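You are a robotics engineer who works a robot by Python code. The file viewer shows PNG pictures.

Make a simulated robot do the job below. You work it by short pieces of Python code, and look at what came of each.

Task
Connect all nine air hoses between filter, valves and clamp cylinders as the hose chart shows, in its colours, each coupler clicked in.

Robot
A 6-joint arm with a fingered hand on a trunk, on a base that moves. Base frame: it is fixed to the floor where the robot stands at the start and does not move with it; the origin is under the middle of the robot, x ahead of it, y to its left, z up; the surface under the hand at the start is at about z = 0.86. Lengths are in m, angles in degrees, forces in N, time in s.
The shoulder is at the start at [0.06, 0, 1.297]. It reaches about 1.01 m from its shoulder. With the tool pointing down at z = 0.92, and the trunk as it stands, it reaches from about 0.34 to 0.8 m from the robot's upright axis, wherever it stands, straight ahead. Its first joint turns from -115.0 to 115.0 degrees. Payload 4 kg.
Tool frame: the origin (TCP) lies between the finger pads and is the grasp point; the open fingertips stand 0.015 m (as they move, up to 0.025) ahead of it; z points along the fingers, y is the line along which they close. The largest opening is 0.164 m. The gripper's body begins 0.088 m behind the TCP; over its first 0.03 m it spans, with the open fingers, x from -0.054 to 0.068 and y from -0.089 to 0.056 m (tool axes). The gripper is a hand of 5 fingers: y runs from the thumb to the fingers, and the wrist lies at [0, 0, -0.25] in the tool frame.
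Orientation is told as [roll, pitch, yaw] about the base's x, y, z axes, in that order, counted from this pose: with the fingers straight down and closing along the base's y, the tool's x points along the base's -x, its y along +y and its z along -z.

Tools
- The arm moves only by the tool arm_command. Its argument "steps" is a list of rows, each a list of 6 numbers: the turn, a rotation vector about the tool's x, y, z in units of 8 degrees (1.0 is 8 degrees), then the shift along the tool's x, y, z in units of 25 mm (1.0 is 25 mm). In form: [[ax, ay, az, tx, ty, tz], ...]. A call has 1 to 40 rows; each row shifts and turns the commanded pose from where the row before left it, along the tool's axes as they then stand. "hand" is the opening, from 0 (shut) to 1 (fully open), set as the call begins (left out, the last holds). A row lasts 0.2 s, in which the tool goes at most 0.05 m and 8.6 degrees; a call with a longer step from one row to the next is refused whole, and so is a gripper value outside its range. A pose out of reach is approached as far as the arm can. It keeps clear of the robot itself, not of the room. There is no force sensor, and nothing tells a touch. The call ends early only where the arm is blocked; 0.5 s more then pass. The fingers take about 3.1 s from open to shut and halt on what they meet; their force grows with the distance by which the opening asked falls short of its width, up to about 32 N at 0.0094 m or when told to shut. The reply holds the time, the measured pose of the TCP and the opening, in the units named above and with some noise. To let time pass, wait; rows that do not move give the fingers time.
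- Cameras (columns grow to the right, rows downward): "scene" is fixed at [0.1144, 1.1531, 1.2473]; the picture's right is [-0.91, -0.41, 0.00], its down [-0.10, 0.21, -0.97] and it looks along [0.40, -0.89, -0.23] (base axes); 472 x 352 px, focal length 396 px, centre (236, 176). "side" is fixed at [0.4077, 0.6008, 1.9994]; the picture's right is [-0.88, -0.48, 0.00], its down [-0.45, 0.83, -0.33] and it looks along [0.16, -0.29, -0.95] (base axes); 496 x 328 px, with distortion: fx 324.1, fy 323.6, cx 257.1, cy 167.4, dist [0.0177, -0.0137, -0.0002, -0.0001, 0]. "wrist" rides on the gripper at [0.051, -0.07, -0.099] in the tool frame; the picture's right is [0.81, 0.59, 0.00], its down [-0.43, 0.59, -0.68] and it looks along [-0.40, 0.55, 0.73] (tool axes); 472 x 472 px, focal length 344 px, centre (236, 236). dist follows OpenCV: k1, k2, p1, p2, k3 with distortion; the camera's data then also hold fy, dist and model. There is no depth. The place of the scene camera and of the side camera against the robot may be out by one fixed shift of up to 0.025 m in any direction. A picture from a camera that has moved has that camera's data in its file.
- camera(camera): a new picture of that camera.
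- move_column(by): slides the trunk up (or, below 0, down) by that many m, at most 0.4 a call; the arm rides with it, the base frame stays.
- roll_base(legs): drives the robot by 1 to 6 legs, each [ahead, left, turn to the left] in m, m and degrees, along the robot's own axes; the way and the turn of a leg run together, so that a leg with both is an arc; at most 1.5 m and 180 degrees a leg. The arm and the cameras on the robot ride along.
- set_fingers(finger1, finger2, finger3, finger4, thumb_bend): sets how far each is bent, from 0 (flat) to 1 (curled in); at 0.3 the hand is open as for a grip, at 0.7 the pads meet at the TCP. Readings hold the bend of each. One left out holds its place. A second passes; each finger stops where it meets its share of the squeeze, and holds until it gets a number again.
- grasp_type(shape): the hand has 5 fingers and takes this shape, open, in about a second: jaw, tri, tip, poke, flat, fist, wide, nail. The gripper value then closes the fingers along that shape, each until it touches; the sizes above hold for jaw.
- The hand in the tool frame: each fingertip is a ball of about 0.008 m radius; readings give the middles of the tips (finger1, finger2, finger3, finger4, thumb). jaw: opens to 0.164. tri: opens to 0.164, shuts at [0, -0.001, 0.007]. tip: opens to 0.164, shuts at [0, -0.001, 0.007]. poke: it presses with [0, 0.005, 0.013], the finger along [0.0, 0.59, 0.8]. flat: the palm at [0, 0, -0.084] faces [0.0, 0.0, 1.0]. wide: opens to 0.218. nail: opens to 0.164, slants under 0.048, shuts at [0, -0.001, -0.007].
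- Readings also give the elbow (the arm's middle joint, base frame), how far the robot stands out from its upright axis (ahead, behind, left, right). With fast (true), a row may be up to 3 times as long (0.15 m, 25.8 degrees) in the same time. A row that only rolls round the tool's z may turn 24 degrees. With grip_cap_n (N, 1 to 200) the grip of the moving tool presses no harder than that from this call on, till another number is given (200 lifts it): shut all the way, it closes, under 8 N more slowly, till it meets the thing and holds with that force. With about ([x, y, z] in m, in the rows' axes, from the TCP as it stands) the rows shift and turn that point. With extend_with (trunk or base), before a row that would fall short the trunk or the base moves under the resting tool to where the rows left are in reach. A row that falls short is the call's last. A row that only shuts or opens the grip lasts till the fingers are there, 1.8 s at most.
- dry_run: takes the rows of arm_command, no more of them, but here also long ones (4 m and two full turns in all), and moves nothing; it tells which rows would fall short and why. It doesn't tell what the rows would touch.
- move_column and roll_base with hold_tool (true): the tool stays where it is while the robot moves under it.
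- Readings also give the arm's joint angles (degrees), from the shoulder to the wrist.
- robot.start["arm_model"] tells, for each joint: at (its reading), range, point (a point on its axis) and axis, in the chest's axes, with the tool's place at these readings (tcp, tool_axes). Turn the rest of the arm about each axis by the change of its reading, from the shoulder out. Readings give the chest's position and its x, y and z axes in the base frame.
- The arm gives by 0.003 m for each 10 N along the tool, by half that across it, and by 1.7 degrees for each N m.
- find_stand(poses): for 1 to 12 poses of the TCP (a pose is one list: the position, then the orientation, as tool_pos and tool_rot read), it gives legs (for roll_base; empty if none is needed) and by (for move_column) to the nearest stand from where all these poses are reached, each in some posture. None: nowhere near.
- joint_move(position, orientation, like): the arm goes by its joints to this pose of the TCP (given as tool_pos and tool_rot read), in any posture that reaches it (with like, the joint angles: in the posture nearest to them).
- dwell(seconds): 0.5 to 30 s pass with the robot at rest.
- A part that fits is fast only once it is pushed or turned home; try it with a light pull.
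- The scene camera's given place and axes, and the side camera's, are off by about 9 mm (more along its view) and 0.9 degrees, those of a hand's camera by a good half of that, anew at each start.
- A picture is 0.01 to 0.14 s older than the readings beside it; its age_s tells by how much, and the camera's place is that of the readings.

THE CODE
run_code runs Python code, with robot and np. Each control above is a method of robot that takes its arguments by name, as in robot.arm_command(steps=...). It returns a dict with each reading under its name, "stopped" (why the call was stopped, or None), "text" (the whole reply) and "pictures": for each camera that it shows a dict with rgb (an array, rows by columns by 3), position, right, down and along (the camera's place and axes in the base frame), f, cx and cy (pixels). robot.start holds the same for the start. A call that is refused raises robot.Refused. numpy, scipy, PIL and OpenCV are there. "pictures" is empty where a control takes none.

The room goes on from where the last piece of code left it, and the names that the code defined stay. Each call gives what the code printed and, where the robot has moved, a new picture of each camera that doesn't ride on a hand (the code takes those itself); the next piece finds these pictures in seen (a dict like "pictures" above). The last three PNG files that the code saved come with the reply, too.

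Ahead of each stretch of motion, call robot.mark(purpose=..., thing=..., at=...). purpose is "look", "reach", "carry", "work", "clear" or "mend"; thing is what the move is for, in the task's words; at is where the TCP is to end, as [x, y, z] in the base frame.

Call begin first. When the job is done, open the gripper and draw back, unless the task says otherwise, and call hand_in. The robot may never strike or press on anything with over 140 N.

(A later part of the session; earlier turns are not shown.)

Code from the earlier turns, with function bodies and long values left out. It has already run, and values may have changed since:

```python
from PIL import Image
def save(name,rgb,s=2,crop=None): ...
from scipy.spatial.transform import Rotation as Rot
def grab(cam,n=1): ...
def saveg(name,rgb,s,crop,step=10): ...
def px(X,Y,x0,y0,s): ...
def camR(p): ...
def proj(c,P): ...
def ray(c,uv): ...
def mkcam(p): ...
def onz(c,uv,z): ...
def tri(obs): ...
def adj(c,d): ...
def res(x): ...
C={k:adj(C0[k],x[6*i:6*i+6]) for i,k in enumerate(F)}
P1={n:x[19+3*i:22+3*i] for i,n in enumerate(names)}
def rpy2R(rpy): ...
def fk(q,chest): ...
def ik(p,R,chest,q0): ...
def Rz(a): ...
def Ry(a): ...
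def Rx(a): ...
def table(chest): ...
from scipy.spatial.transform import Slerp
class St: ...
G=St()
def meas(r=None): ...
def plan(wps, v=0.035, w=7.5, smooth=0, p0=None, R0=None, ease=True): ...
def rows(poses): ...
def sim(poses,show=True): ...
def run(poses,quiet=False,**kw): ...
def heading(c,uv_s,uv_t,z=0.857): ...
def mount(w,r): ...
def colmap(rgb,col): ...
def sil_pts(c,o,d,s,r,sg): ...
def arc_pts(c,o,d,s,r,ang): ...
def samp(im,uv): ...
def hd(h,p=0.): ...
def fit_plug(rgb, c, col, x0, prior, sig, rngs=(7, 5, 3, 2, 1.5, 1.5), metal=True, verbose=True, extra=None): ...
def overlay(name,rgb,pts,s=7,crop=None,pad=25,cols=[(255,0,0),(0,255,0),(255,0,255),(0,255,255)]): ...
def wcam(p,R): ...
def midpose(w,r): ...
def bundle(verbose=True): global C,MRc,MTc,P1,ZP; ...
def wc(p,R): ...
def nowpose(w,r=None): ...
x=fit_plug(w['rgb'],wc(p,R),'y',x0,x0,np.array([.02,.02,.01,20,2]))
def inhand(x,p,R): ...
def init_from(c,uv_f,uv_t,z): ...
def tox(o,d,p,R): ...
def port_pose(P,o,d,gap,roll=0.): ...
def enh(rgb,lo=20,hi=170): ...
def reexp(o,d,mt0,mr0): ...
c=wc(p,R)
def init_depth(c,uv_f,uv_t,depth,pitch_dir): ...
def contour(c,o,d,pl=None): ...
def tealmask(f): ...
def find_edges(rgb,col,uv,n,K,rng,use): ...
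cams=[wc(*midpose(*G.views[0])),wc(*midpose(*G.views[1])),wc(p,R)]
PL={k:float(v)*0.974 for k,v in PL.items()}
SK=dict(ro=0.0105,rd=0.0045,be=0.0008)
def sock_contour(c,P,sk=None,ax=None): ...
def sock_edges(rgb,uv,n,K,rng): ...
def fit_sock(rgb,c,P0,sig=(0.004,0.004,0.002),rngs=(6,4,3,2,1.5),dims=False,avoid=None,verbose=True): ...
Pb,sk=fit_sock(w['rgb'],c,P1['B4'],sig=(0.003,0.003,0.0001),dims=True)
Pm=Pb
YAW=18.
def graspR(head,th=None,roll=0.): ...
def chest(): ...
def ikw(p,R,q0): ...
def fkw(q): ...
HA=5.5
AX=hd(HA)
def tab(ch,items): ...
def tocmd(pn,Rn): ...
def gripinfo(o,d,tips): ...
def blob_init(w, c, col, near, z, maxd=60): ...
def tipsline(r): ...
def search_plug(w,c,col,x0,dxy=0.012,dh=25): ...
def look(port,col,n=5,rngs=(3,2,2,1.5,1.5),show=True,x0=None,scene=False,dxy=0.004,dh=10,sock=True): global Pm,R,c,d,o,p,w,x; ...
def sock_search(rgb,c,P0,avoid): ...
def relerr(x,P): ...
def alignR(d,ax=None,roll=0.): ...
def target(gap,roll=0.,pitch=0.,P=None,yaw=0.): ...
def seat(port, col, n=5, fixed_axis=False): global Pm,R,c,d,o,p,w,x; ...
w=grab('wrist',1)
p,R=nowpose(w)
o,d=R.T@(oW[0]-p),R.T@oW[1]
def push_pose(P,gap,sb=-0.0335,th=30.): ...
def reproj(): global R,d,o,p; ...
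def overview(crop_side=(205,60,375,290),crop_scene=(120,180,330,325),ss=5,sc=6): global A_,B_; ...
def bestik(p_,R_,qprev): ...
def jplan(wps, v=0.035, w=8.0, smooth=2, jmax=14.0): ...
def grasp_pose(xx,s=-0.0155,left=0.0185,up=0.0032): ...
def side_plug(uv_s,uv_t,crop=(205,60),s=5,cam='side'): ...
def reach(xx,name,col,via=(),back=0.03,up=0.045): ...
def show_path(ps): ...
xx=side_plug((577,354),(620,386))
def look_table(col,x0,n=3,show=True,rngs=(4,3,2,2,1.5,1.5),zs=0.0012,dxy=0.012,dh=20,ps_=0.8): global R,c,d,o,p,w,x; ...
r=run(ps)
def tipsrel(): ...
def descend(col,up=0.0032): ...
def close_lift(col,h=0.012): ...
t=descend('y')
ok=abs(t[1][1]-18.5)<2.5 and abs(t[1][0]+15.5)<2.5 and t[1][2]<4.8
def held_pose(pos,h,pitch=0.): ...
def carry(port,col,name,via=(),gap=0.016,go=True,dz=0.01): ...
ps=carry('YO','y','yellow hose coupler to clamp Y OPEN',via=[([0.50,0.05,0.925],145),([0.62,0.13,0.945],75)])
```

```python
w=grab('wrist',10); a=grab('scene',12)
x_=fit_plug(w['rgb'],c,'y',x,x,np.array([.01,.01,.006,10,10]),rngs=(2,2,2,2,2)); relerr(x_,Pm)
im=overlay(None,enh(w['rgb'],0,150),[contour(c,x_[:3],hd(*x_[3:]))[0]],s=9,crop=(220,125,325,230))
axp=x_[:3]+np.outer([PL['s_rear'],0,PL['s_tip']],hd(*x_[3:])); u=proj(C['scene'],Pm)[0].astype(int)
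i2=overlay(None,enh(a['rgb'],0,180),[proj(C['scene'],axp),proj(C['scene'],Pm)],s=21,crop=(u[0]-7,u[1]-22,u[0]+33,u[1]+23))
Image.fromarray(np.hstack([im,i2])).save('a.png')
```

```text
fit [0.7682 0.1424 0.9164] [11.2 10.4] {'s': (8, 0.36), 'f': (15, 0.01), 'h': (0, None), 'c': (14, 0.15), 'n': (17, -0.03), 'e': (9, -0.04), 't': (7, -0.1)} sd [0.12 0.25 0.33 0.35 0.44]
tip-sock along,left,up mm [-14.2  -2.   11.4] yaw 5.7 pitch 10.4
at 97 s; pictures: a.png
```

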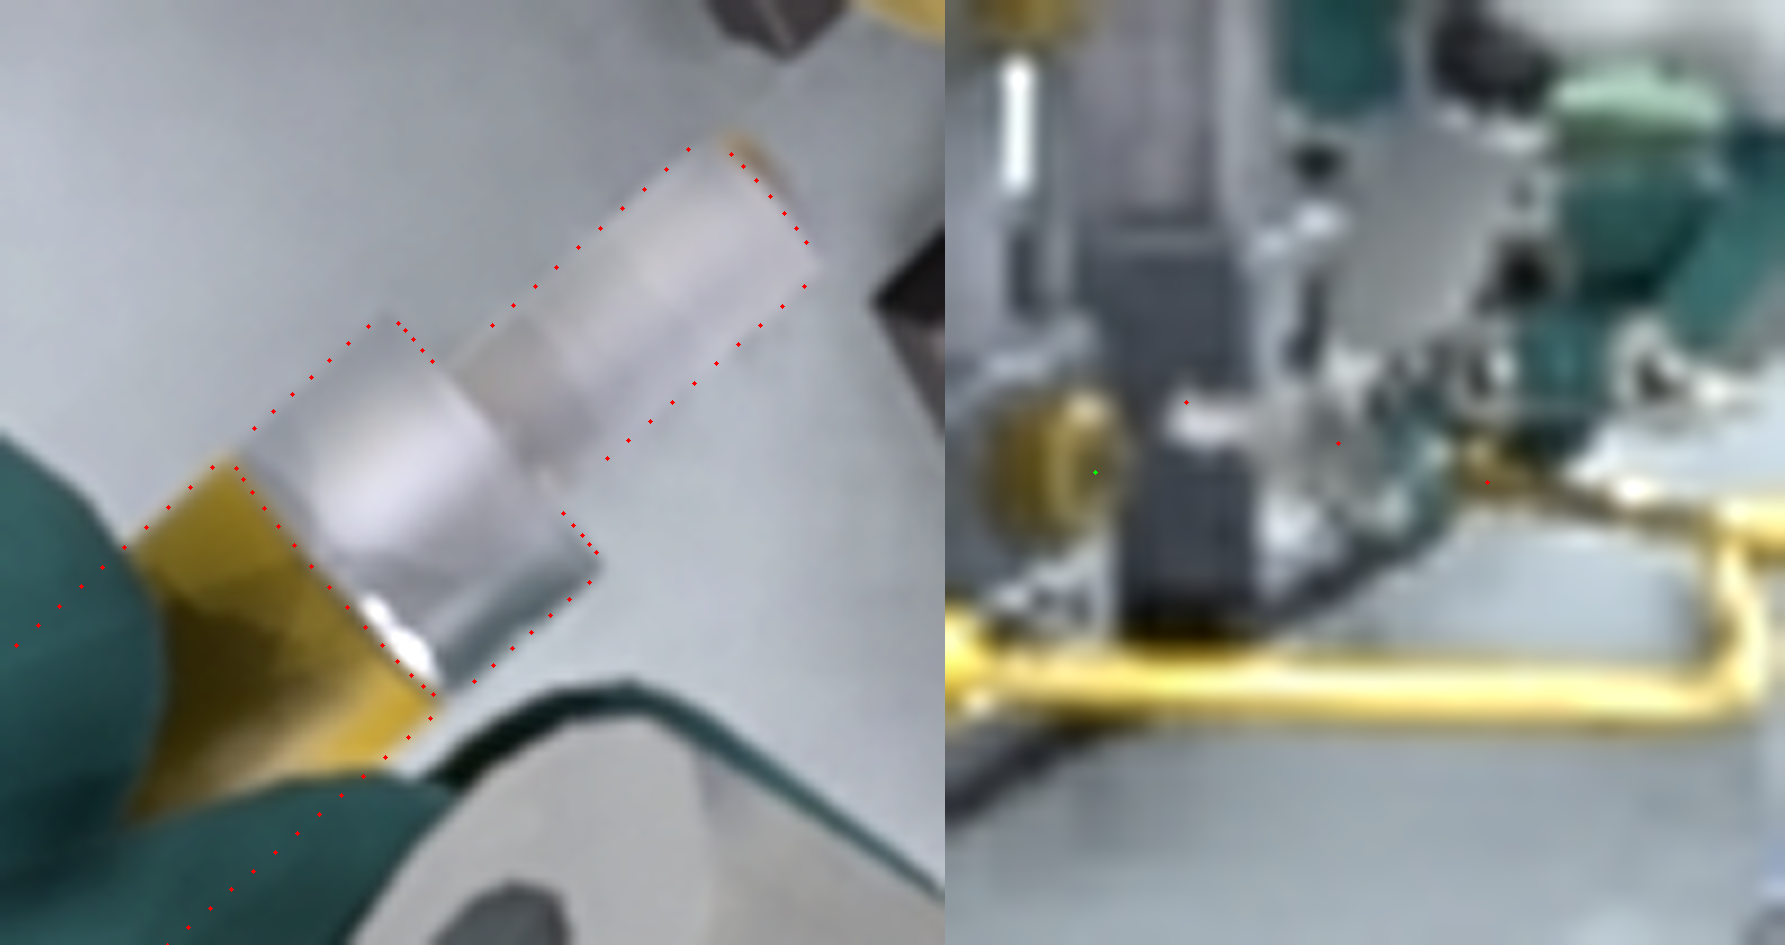

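```python
def refit_scene(col,nose,rear,sock,s=16.,sig=0.25):
    # rows (zoomed px) of nipple tip, sleeve rear and socket hole in the scene picture
    global x,o,d
    v0=proj(C['scene'],Pm)[0][1]
    def extra(y):
        v=proj(C['scene'],y[:3]+np.outer([PL['s_tip'],PL['s_rear']],hd(*y[3:])))[:,1]-v0
        return np.array([(v[0]-(nose-sock)/s)/sig*2.5,(v[1]-(rear-sock)/s)/sig*2.5 if rear else 0])
    x=fit_plug(w['rgb'],c,col,x,x,np.array([.01,.01,.006,10,10]),rngs=(1.5,1.5,1.5),extra=extra); o,d=inhand(x,p,R); relerr(x,Pm)
refit_scene('y',423,475,467,21.)
def mouth(port,col,gap=0.0025,**kw):
    pn,Rn=target(gap,**kw)
    ps=plan([(pn-AX*0.003,Rn),(pn,Rn)],v=0.007,w=4,smooth=0.7); sim(ps); r=run(ps); tipsline(r)
    look(port,col,dxy=0.003,dh=7.5,scene=(port!='F'))
mouth('YO','y',pitch=1.5)
```

```text
fit [0.7679 0.1409 0.9145] [7.1 4.6] {'s': (7, 0.04), 'f': (15, 0.13), 'h': (0, None), 'c': (14, -0.19), 'n': (16, -0.31), 'e': (6, -1.09), 't': (2, 0.85)} sd [0.12 0.21 0.26 0.54 0.62]
tip-sock along,left,up mm [-14.2  -5.2   7.1] yaw 1.6 pitch 4.6
rows 3 min [-16.  42.   0.  82. -24.  29. 115.] max [-16.  45.   0.  87. -21.  32. 118.] end [-16.  45.   0.  82. -21.  32. 115.] err 0.0 maxstep 3.1
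t 98.1 stopped None pos [0.7627, 0.1519, 0.9181] err mm [ 1.5  1.5 -1. ] deg [-0.1 -0.3 -0.1] q [-15.9, 44.7, 0.0, 82.7, -21.3, 31.9, 115.8]
t 98.1 bend [1.0, 0.64, 0.66, 0.84, 0.68] f2 [12.7 17.9  5.7] f3 [-1.7 14.3  8.6] th [-1.  -8.9  0.7] f3-th 24.5
fit [0.7793 0.151  0.9124] [9.2 7.7] {'s': (8, 0.56), 'f': (15, 0.01), 'h': (0, None), 'c': (12, 0.24), 'n': (20, -0.0), 'e': (9, 0.02), 't': (7, -0.18)} sd [0.09 0.25 0.33 0.33 0.41]
inhand [12.6  1.7 12. ] tilt 16.7 yaw 20.7
f2 s -2.6 left -15.5 up 7.5 (17.2); f3 s -15.4 left -11.7 up 0.5 (11.7); th s -15.5 left 12.1 up 6.2 (13.6); 
sock [0.8059 0.1506 0.9101] d [-0.4 -0.2 -0. ] {'o': (12, -0.01), 'r': (8, -0.2), 'd': (13, -0.01)} sd [0.17 0.3  0.41]
  vs map [ 0.1 -0.1 -0. ]
tip-sock along,left,up mm [-2.8  4.5  5.6] yaw 3.7 pitch 7.7
at 98 s; pictures: scene, side, a.png
```

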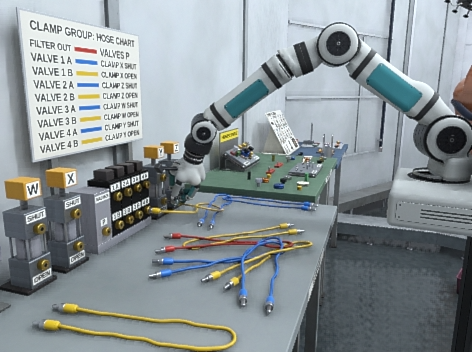

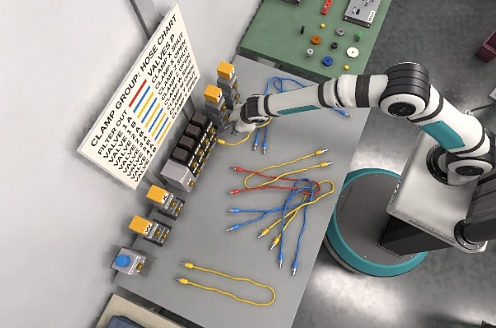

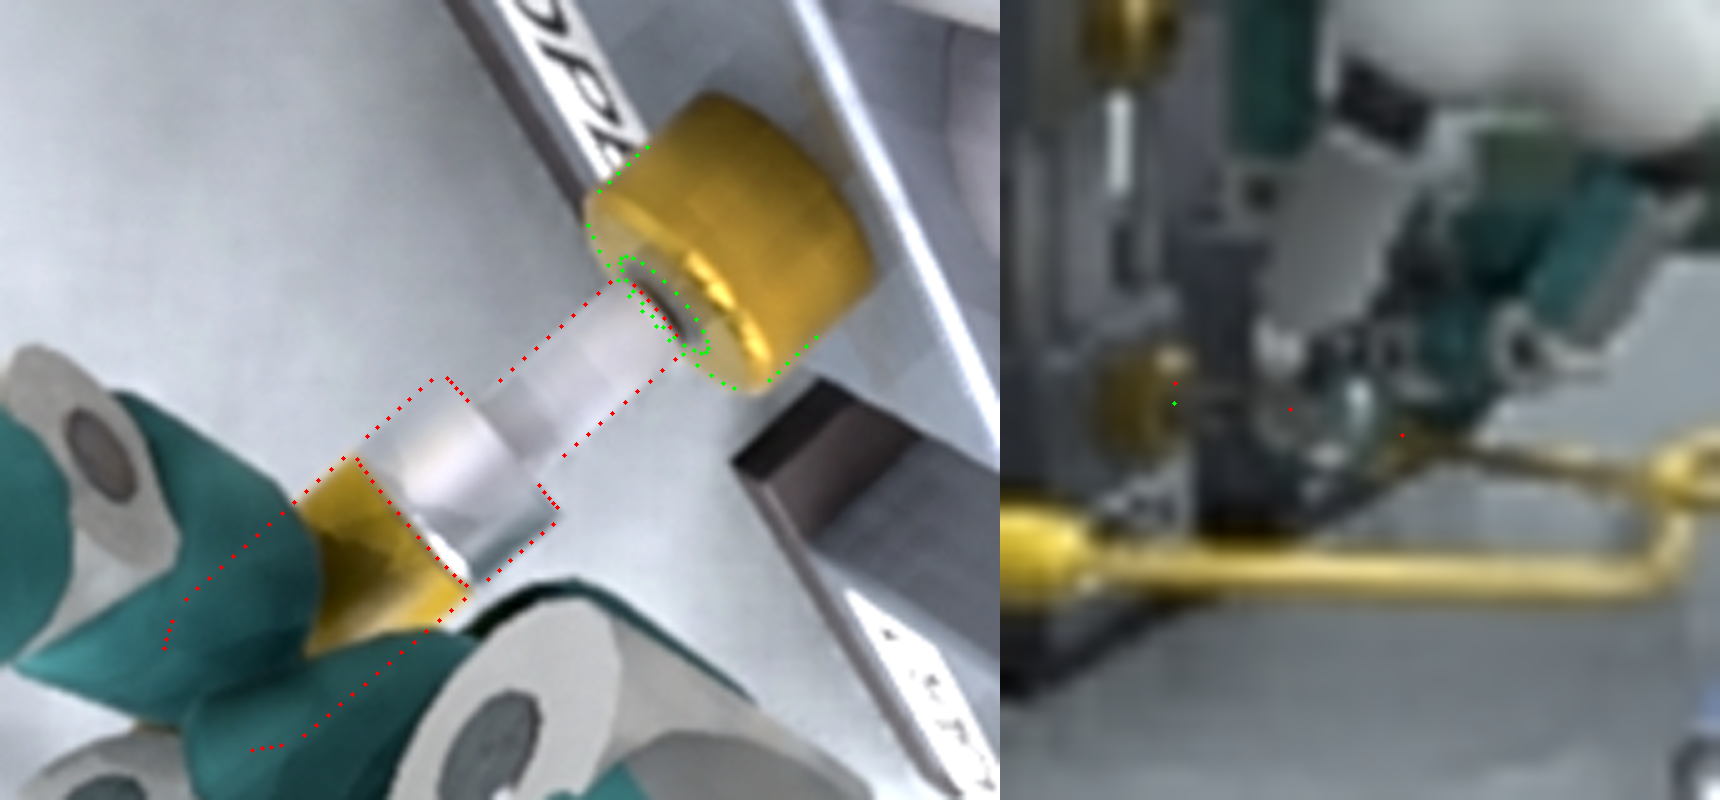

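```python
a=grab('scene',24); w=grab('wrist',10)
u=proj(C['scene'],Pm)[0].astype(int)
def gam(rgb,hi=140,g=0.7): return (np.clip(rgb.astype(np.float32)/hi,0,1)**g*255).astype(np.uint8)
axp=x[:3]+np.outer([PL['s_rear'],0,PL['s_col'],PL['s_tip']],hd(*x[3:])); ali=Pm+np.outer(np.array([PL['s_rear'],0,PL['s_col'],PL['s_tip']])-PL['s_tip']-0.0028,AX)
i2=overlay(None,gam(a['rgb'],130,1.0),[proj(C['scene'],axp),proj(C['scene'],Pm),proj(C['scene'],ali)],s=30,crop=(u[0]-7,u[1]-10,u[0]+23,u[1]+12))
im=overlay(None,enh(w['rgb'],20,160),[contour(c,x[:3],hd(*x[3:]))[0],sock_contour(c,Pm)[0]],s=6,crop=(225,100,355,210))
Image.fromarray(np.hstack([im,i2])).save('a.png')
print(np.round(a['rgb'][u[1]-6:u[1]+7,u[0]-1:u[0]+10].mean(2)).astype(int)); print(u,proj(C['scene'],Pm))
```

```text
[[ 99  94  63  47  47  46  42  77  91  97 105]
 [ 72  69  55  46  46  41  51 122 103 104 100]
 [ 64  77  62  44  45  38  52 135 142 139  64]
 [ 72 129 104  52  43  43  46 107 123 124  50]
 [ 61  80  71  53  45  44  42  70  90  67  29]
 [ 61  60  62  62  59  54  47  61  64  62  46]
 [ 56  46  54  51  43  34  47  71  67  70  77]
 [ 62  45  50  53  58  42  48  82  74  69  74]
 [ 59  65  70  45  44  40  37  65  87  77  73]
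 [ 58  79  93  48  40  44  39  40  55  58 104]
 [ 81 119 109  50  38  45  41  38  41  43  60]
 [126 116 107  43  33  39  39  37  33  45  98]
 [ 86  77 103  40  21  22  23  24  28  36  64]]
[165 201] [[165.91062902 201.22890426]]
at 98 s; pictures: a.png
```

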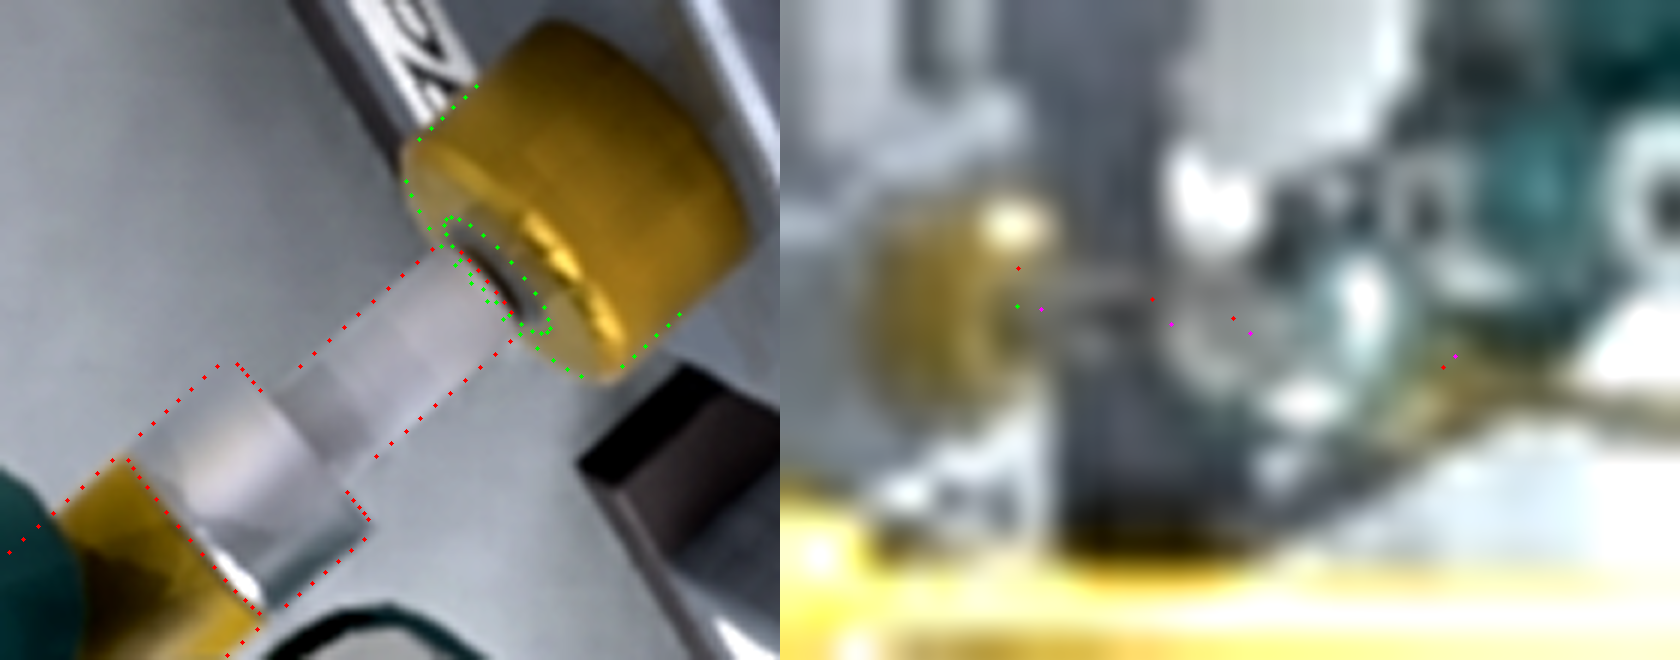

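```python
robot.mark(purpose='work',thing='yellow hose coupler into clamp Y OPEN',at=[float(v) for v in G.p+AX*0.018])
LF=np.cross([0,0,1.],AX)
w0=w['rgb'].copy()
p1=G.p+[0,0,-0.0008]-0.0006*LF
r=run([(p1+AX*0.002,G.R),(p1+AX*0.0045,G.R),(p1+AX*0.007,G.R)]); tipsline(r)
w=grab('wrist',5); a=grab('scene',8)
i1=overlay(None,enh(w0,20,160),[np.zeros((1,2))],s=5,crop=(210,100,355,230)); i3=overlay(None,enh(w['rgb'],20,160),[np.zeros((1,2))],s=5,crop=(210,100,355,230))
Image.fromarray(np.hstack([i1,i3])).save('a.png')
```

```text
t 99.1 stopped None pos [0.7663, 0.1495, 0.9157] err mm [-1.9 -1.  -2.6] deg [-0.1  0.  -0.1] q [-15.7, 45.7, 0.0, 81.1, -20.6, 32.7, 114.9]
t 99.1 bend [1.0, 0.64, 0.66, 0.84, 0.69] f2 [12.7 17.9  5.7] f3 [-3.3 14.   9. ] th [-1.  -8.9  0.7] f3-th 24.5
at 99 s; pictures: scene, side, a.png
```

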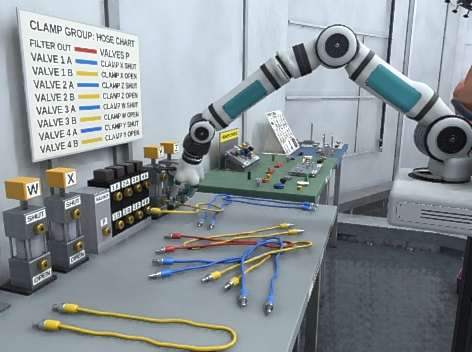

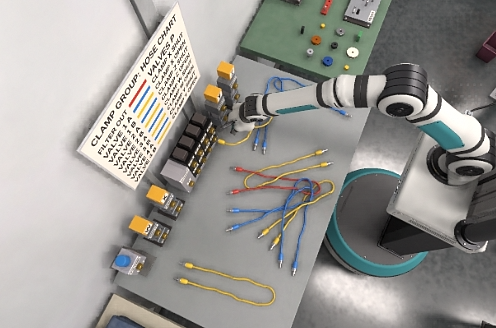

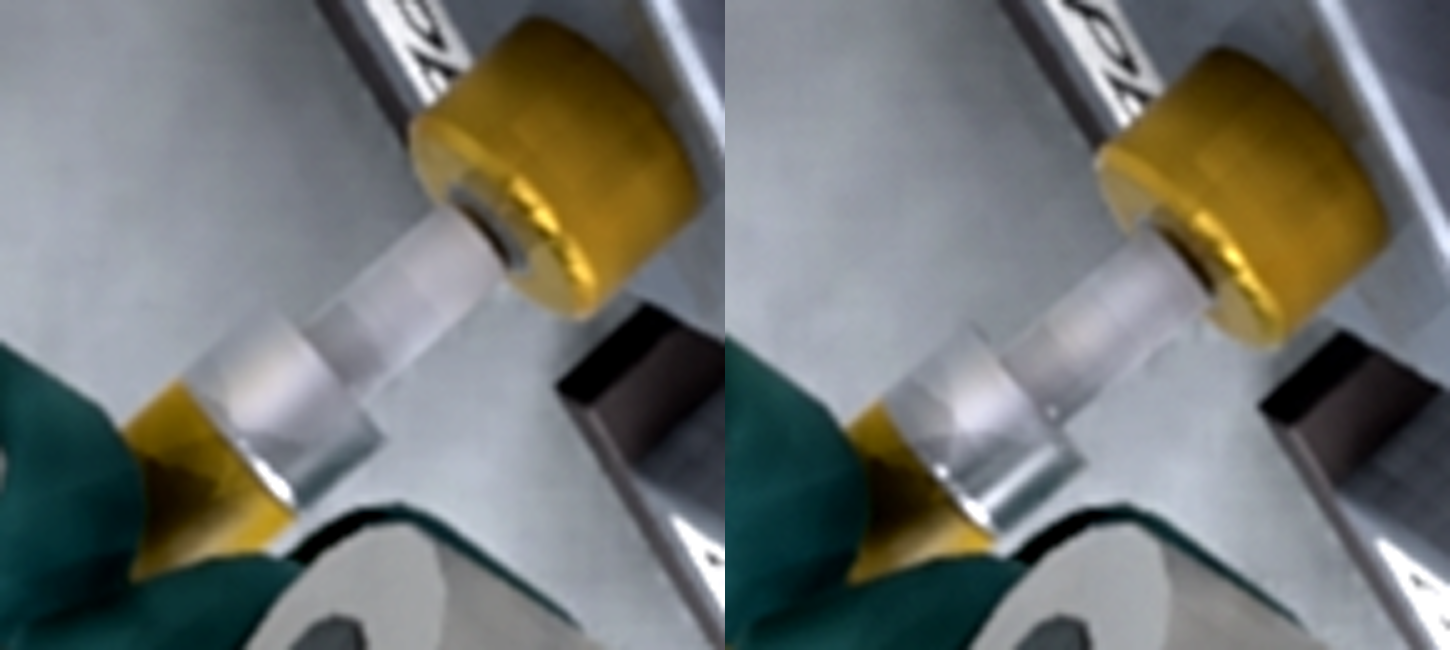

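```python
w=grab('wrist',12); a=grab('scene',24); p,R=nowpose(w); c=wc(p,R)
x0=tox(o,d,p,R); x0[:3]-=AX*0.0025
x1=fit_plug(w['rgb'],c,'y',search_plug(w,c,'y',x0,0.003,5),x0,np.array([.01,.01,.006,10,10]),rngs=(3,2,2,1.5,1.5))
uv,_,K=contour(c,x1[:3],hd(*x1[3:])); P0_=sock_search(w['rgb'],c,P1['YO'],uv[K!='s']); Pm=fit_sock(w['rgb'],c,P0_,rngs=(3,2,2,1.5),avoid=uv[K!='s']); relerr(x1,Pm)
x2=fit_plug(w['rgb'],c,'y',x1,x0,np.array([.01,.01,.006,10,10]),rngs=(1.5,1.5),extra=lambda y:np.array([(y[:3]+PL['s_tip']*hd(*y[3:])-Pm)@AX/0.00003])); relerr(x2,Pm)
im=overlay(None,enh(w['rgb'],20,160),[contour(c,x1[:3],hd(*x1[3:]))[0],sock_contour(c,Pm)[0],arc_pts(c,Pm,AX,0,0.0092,np.linspace(0,6.28,40)).__class__ and proj(c,arc_pts(c,Pm,AX,0.0008,0.010,np.linspace(0,6.28,40)))],s=12,crop=(270,110,340,180))
axp=x1[:3]+np.outer([PL['s_rear'],0,PL['s_col'],PL['s_tip']],hd(*x1[3:])); ali=Pm+np.outer(np.array([PL['s_rear'],0,PL['s_col'],PL['s_tip']])-PL['s_tip'],AX)
i2=overlay(None,gam(a['rgb'],130,1.0),[proj(C['scene'],axp),proj(C['scene'],Pm),proj(C['scene'],ali)],s=30,crop=(u[0]-7,u[1]-14,u[0]+23,u[1]+14))
Image.fromarray(np.hstack([im,i2])).save('a.png')
print(np.round(a['rgb'][u[1]-4:u[1]+6,u[0]-1:u[0]+10].mean(2)).astype(int))
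```

```text
fit [0.7808 0.1504 0.9112] [8.2 8.1] {'s': (3, 0.88), 'f': (15, 0.07), 'h': (0, None), 'c': (14, 0.38), 'n': (20, 0.01), 'e': (10, 0.61), 't': (7, -0.13)} sd [0.09 0.26 0.34 0.38 0.51]
sock [0.8059 0.1504 0.9093] d [-0.6 -0.8 -0.8] {'o': (11, -0.03), 'r': (8, 0.01), 'd': (8, -0.18)} sd [0.14 0.28 0.38]
tip-sock along,left,up mm [-1.3  3.6  5.3] yaw 2.7 pitch 8.1
fit [0.7823 0.1474 0.9074] [7.8 6.4] {'s': (3, -0.13), 'f': (0, None), 'h': (0, None), 'c': (14, -0.25), 'n': (20, -0.19), 'e': (5, 0.04), 't': (7, -0.01)} sd [0.   0.12 0.16 0.44 0.52]
tip-sock along,left,up mm [-0.   0.3  0.8] yaw 2.3 pitch 6.4
[[ 63  67  60  43  35  53 135 131 128  62  70]
 [ 64  78  90  48  35  48 120 125 120  47  42]
 [ 72  66  81  62  53  52  88 106  68  27  46]
 [ 83  90 115 127 120 103  85 105  71  43  58]
 [ 74  57  66  73  77  66  77  79  77  74  67]
 [ 70  44  46  46  60  88  81  60  74  72  71]
 [ 74  68  67  38  49 106 108  84  81  75  98]
 [ 65  82  91  44  37  68  70  69  94  98 139]
 [ 79 114 106  47  34  35  32  33  42  81 122]
 [120 110 103  41  30  32  28  25  21  42  95]]
at 99 s; pictures: a.png
```

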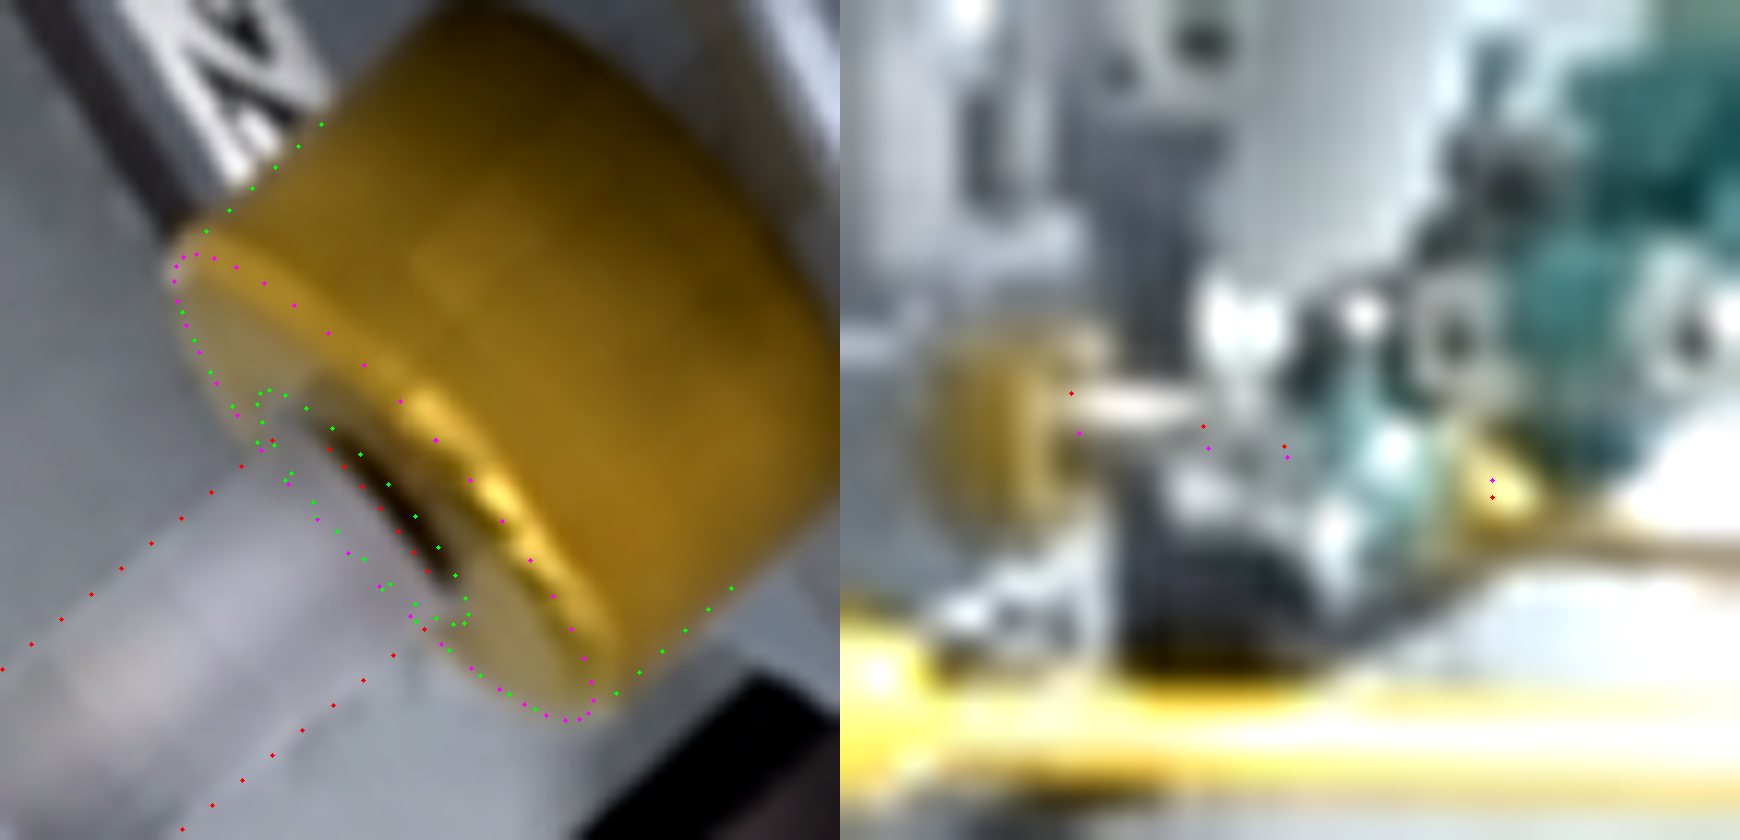

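```python
xm=(x1+x2)/2; xm[4]=6.5; xm[3]=HA+2.5; tipw=Pm+0.0019*LF+[0,0,0.0027]; xm[:3]=tipw-PL['s_tip']*hd(*xm[3:]); x=xm; o,d=inhand(x,p,R)
Rn=alignR(d,hd(HA,1.0)); pn=Pm-AX*0.002-Rn@(o+d*PL['s_tip'])
off=np.array([0.0005,0.0,-0.0015]); print((p-G.p)*1e3)
pn=pn-off
r=run([(G.p-AX*0.005,G.R),(pn,Rn),(pn+AX*0.001,Rn)]); tipsline(r)
look('YO','y',dxy=0.003,dh=5,scene=True,n=8)
```

```text
[-0.94729093  0.34700297 -2.32800019]
t 100.2 stopped None pos [0.7666, 0.151, 0.9176] err mm [ 0.1  0.7 -1. ] deg [ 0.1 -0.   0.1] q [-14.9, 48.0, 0.0, 75.2, -13.0, 40.8, 109.7]
t 100.2 bend [1.0, 0.64, 0.66, 0.84, 0.7] f2 [11.8 16.9  6.5] f3 [-3.3 14.   9. ] th [-1.  -8.9  0.7] f3-th 24.5
fit [0.7805 0.1504 0.9103] [7.  4.8] {'s': (4, 0.73), 'f': (15, 0.04), 'h': (0, None), 'c': (14, 0.24), 'n': (14, -0.05), 'e': (10, 0.03), 't': (7, -0.17)} sd [0.05 0.23 0.32 0.37 0.41]
inhand [10.9  1.3 10.7] tilt 13.8 yaw 21.0
f2 s -1.0 left -15.2 up 5.4 (16.2); f3 s -14.9 left -11.9 up -0.7 (11.9); th s -13.2 left 11.5 up 6.2 (13.1); 
sock [0.806  0.1509 0.9094] d [ 0.4 -0.5 -0.6] {'o': (12, 0.01), 'r': (4, 0.45), 'd': (11, -0.02)} sd [0.1  0.25 0.37]
  vs map [ 0.3  0.2 -0.6]
tip-sock along,left,up mm [-1.6  2.6  2.9] yaw 1.5 pitch 4.8
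at 100 s; pictures: scene, side, a.png
```

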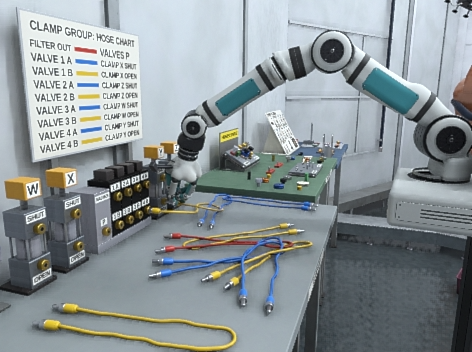

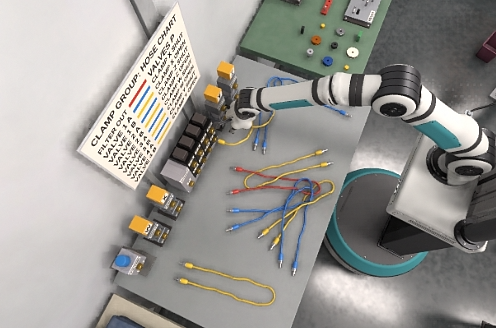

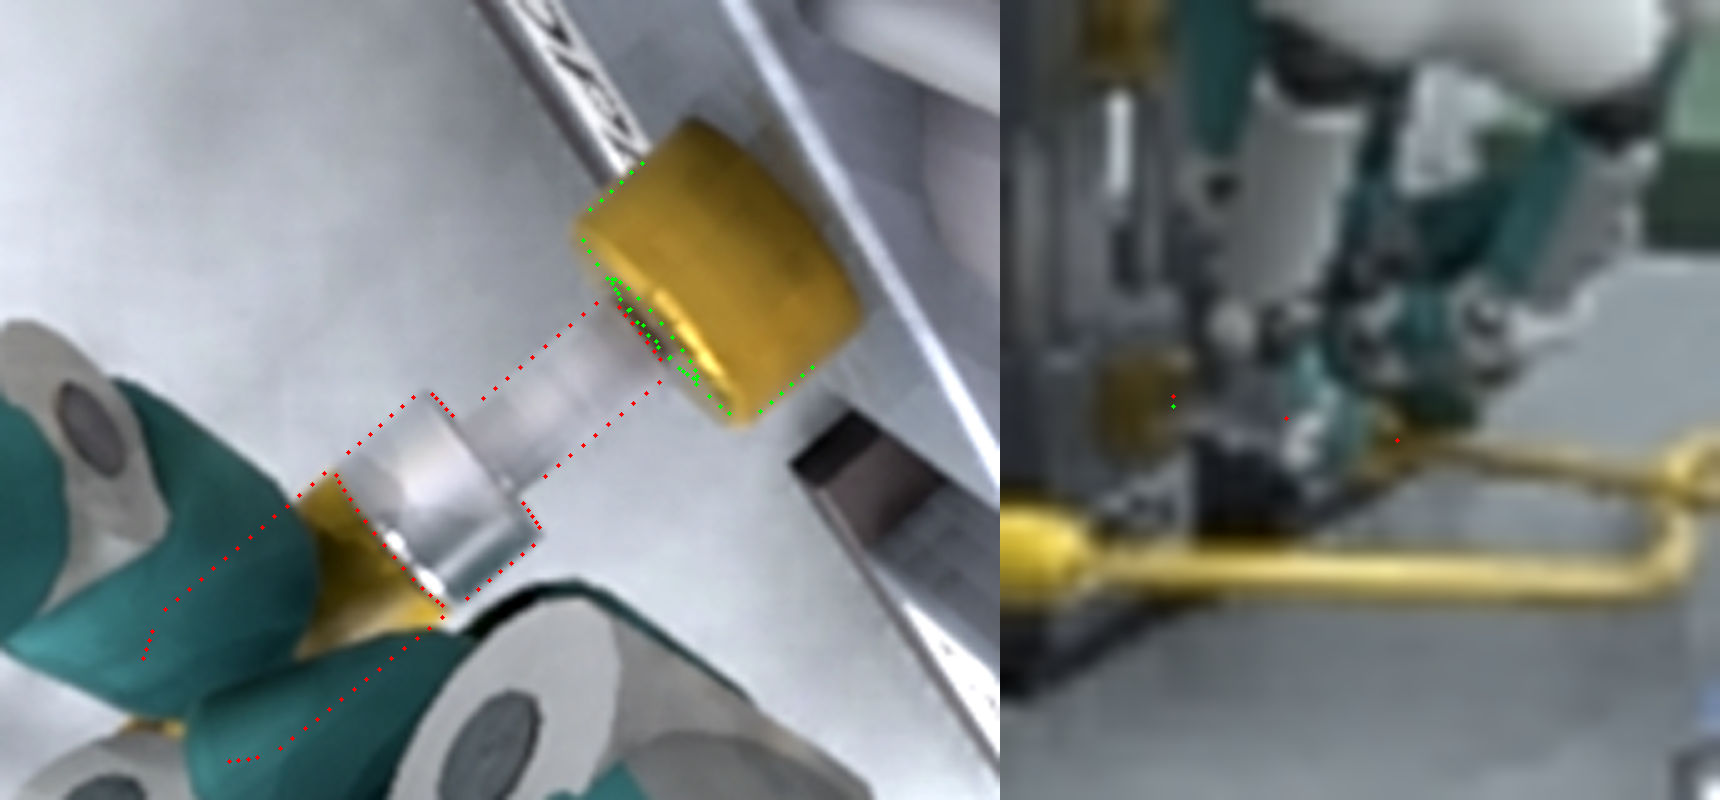

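```python
p1=G.p-0.0004*LF
r=run(plan([(p1+AX*0.0115,G.R)],v=0.004)); tipsline(r)
oW=(p+R@o+AX*0.009,R@d); reproj(); gap,im=seat('YO','y')
```

```text
t 101.2 stopped None pos [0.7766, 0.1509, 0.9172] err mm [-1.4 -0.1 -1.4] deg [ 0.   0.3 -0. ] q [-14.7, 49.9, 0.0, 71.8, -12.6, 42.5, 109.0]
t 101.2 bend [1.0, 0.64, 0.66, 0.84, 0.68] f2 [11.8 16.9  6.5] f3 [-2.8 15.1  9.2] th [ 0.2 -9.1 -0.8] f3-th 26.4
SEAT YO collar gap 7.5 mm yaw 0.6 pitch 2.6 sock in tool [25.6  2.4 16.2] plug in tool [ 9.3  3.5 12.7] n 32
f2 s 0.2 left -12.8 up 7.8 (15.0); f3 s -13.1 left -10.9 up 1.2 (11.0); th s -11.6 left 14.0 up 9.6 (17.0);
at 101 s; pictures: scene, side, a.png
```

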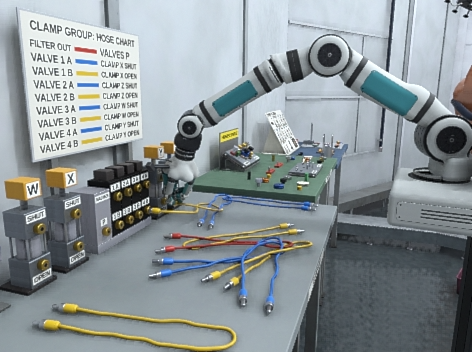

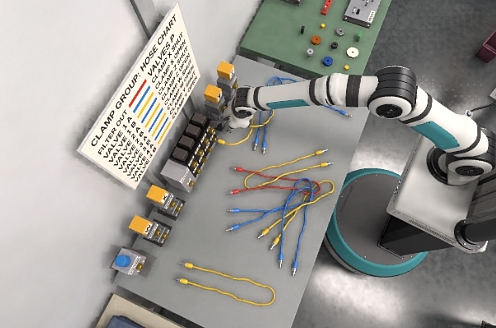

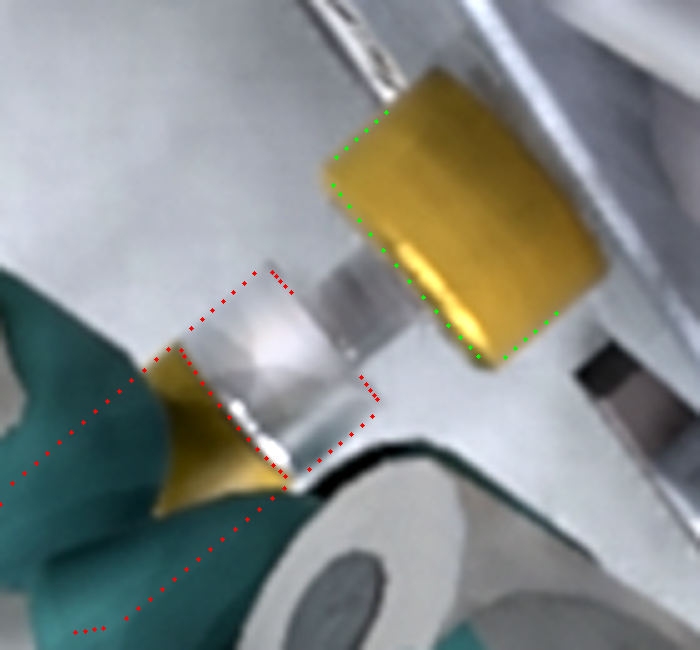

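```python
CAL=[('y',w,c,Pm.copy(),x.copy())]
def regrip(port,col,more=0.002,th=30.):
    global oW,gap
    oW=(p+R@o,R@d)
    if more: r=run([(G.p+AX*more,G.R)],quiet=True)
    r=robot.set_fingers(finger3=0.635,thumb_bend=0.635); G.last=r; tipsline(r)
    pn,Rn=push_pose(Pm,0.006,th=th)
    Rm=Slerp([0,1],Rot.from_matrix([G.R,Rn]))(0.25).as_matrix()
    ps=plan([((G.p+pn)/2,Rm),(pn,Rn)],v=0.009,w=6,smooth=1); r=run(ps)
    reproj(); gap,im=seat(port,col); CAL.append((col,w,c,Pm.copy(),x.copy())); return im
im=regrip('YO','y')
```

```text
t 102.9 bend [1.0, 0.64, 0.63, 0.84, 0.63] f2 [11.8 16.9  6.5] f3 [-12.6  18.4   6.6] th [  0.3 -21.5   6. ] f3-th 41.9
t 104.4 stopped None pos [0.7614, 0.1438, 0.9158] err mm [ 1.7 -1.1 -2.7] deg [-0.3  0.2 -0. ] q [-13.1, 41.4, 0.0, 90.6, -13.3, 18.7, 91.2]
SEAT YO collar gap 6.9 mm yaw 0.9 pitch 2.5 sock in tool [34.1 10.7 29.1] plug in tool [20.8  6.1 21.7] n 63
f2 s -11.9 left -12.9 up 11.0 (16.9); f3 s -32.1 left -21.5 up 0.4 (21.5); th s -31.6 left 21.1 up -0.5 (21.1);
at 104 s; pictures: scene, side, a.png
```

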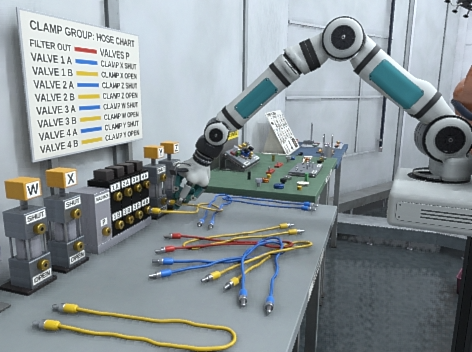

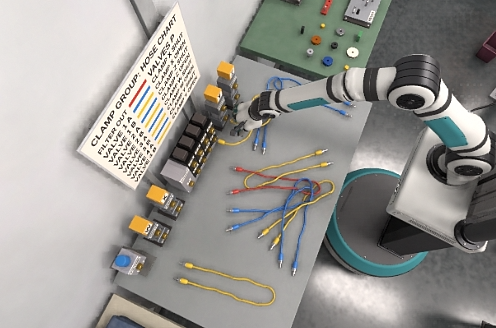

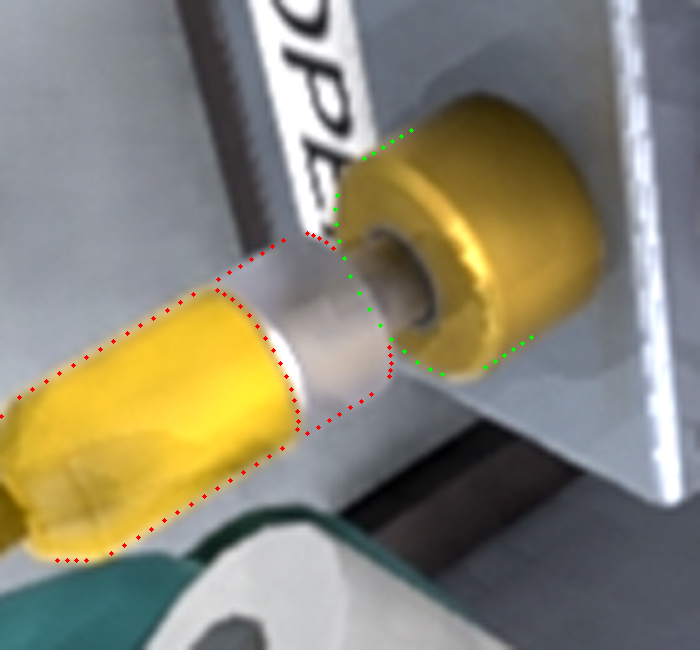

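```python
def press(port,col,dist=0.020,upc=0.002):
    global oW,gap
    oW=(p+R@o,R@d)
    r=robot.set_fingers(finger3=0.71,thumb_bend=0.70); G.last=r; tipsline(r)
    r=run(plan([(G.p+AX*dist+[0,0,upc],G.R)],v=0.003)); tipsline(r)
    oW=(oW[0]+AX*0.004,oW[1]); reproj(); gap,im=seat(port,col); return im
def pull(port,col,back=0.016):
    global oW,gap
    oW=(p+R@o,R@d)
    r=run(plan([(G.p-AX*back+[0,0,-0.002],G.R)],v=0.004)); tipsline(r)
    reproj(); gap,im=seat(port,col); return im
im1=press('YO','y')
if gap<0.0018:
    im2=pull('YO','y'); Image.fromarray(np.hstack([im1,im2])).save('a.png')
```

```text
t 106.4 bend [1.0, 0.63, 0.68, 0.84, 0.72] f2 [11.7 17.8  7.4] f3 [-5.9 10.3  7.9] th [ 0.7 -7.1  5.9] f3-th 18.7
t 108.3 stopped None pos [0.7711, 0.1459, 0.9165] err mm [-8.5 -0.9 -4. ] deg [-0.2  0.8 -0.2] q [-12.9, 43.5, 0.0, 86.9, -11.1, 20.9, 88.9]
t 108.3 bend [1.0, 0.63, 0.7, 0.84, 0.7] f2 [12.3 17.4  7.3] f3 [-5.6  6.   6.7] th [  0.  -11.2   5.2] f3-th 18.2
SEAT YO collar gap 2.0 mm yaw 1.9 pitch -0.3 sock in tool [27.4  9.2 24.4] plug in tool [18.8  6.4 17.9] n 48
f2 s -8.1 left -12.1 up 7.8 (14.4); f3 s -26.1 left -6.2 up -1.9 (6.4); th s -26.1 left 11.9 up -0.6 (12.0);
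at 108 s; pictures: scene, side, a.png
```

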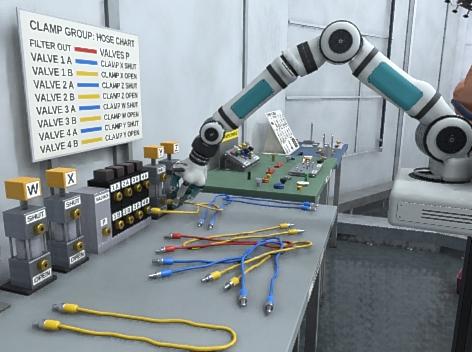

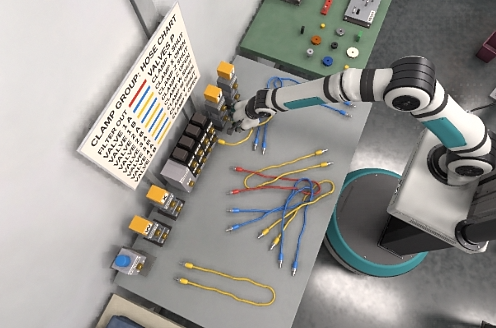

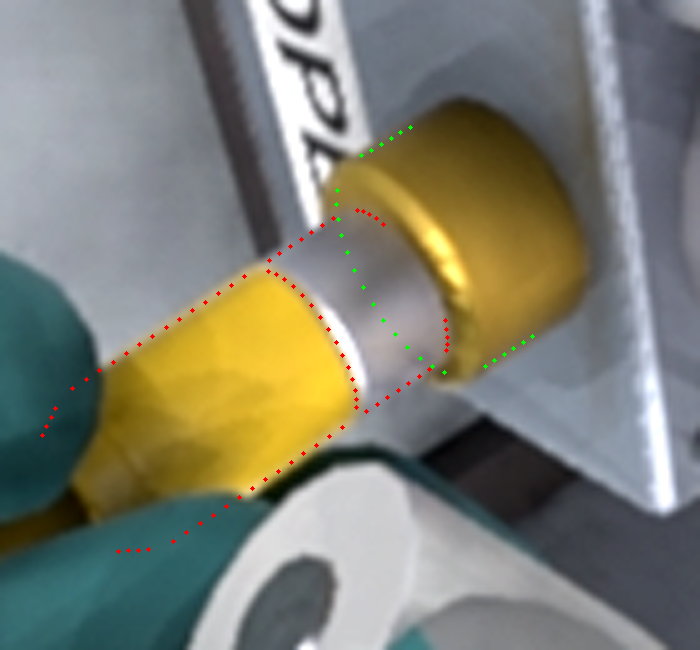

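```python
SK['L']=0.0135
def sock_contour(c,P,sk=None,ax=None):
    sk=sk or SK; ax=AX if ax is None else ax; Ps=[];Ns=[];K=[]
    def add(Q,N,k): Ps.append(Q);Ns.append(np.broadcast_to(N,Q.shape));K.extend([k]*len(Q))
    for sg in (1,-1): add(*sil_pts(c,P,ax,np.linspace(0.002,0.008,6),np.full(6,sk['ro']),sg),'o')
    a=np.radians(np.linspace(100,260,14)); Q=arc_pts(c,P,ax,sk['be'],sk['ro']-0.0002,a); add(Q,Q-P-sk['be']*ax-0.01*ax,'r')
    a=np.radians(np.linspace(0,345,24)); Q=arc_pts(c,P,ax,0,sk['rd'],a); add(Q,P-Q,'d')
    a=np.radians(np.linspace(-65,65,14)); Q=arc_pts(c,P,ax,sk.get('L',SK['L']),sk['ro'],a); add(Q,ax,'b')
    Q=np.vstack(Ps);N=np.vstack(Ns); uv=proj(c,Q); K=np.array(K)
    n=proj(c,Q+1e-2*N)-uv
    for k in 'rdb':
        i=np.where(K==k)[0]; tg=np.gradient(uv[i],axis=0); nn=np.stack([-tg[:,1],tg[:,0]],1); n[i]=nn*np.sign((nn*n[i]).sum(1))[:,None]
    n/=np.linalg.norm(n,axis=1,keepdims=True)
    return uv,n,K
for nm,ww,cc,PP in [('B4',G.views[2][0],cams[2],Pb)]+[('YO',a_[1],a_[2],a_[3]) for a_ in CAL]:
    uv,n_,K=sock_contour(cc,PP); pts,W=sock_edges(ww['rgb'],uv,n_,K,4); e=((pts-uv)*n_).sum(1); sk=dict(SK); sk['L']+=0.001; g=((sock_contour(cc,PP,sk)[0]-uv)*n_).sum(1)
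    i=(K=='b')&(W>0); print(nm,i.sum(),(e[i]/g[i]).round(1))
im2=pull('YO','y')
```

```text
B4 14 [-0.9 -1.2 -1.1 -0.8 -1.1 -1.  -0.9 -1.1 -0.9 -1.  -1.1 -1.4 -1.1 -1.1]
YO 0 []
YO 14 [-1.7 -1.8 -1.6 -1.5 -1.4 -1.4 -1.3 -1.3 -1.3 -1.3 -1.3 -1.5 -1.5 -1.4]
t 109.7 stopped None pos [0.7668, 0.1461, 0.9172] err mm [ 3.1  0.8 -1.3] deg [ 0.  -0.3 -0.3] q [-13.0, 41.8, 0.0, 89.9, -12.5, 18.4, 90.5]
t 109.7 bend [1.0, 0.63, 0.68, 0.84, 0.73] f2 [12.7 16.9  7.6] f3 [-6.1  9.   7. ] th [ 0.  -8.   6.5] f3-th 18.1
SEAT YO collar gap -0.8 mm yaw 2.6 pitch -0.5 sock in tool [27.7  9.8 26. ] plug in tool [21.4  8.  20.7] n 53
f2 s -12.0 left -10.6 up 8.4 (13.5); f3 s -29.7 left -8.0 up -1.6 (8.2); th s -28.5 left 10.0 up -0.9 (10.0);
at 110 s; pictures: scene, side, a.png
```

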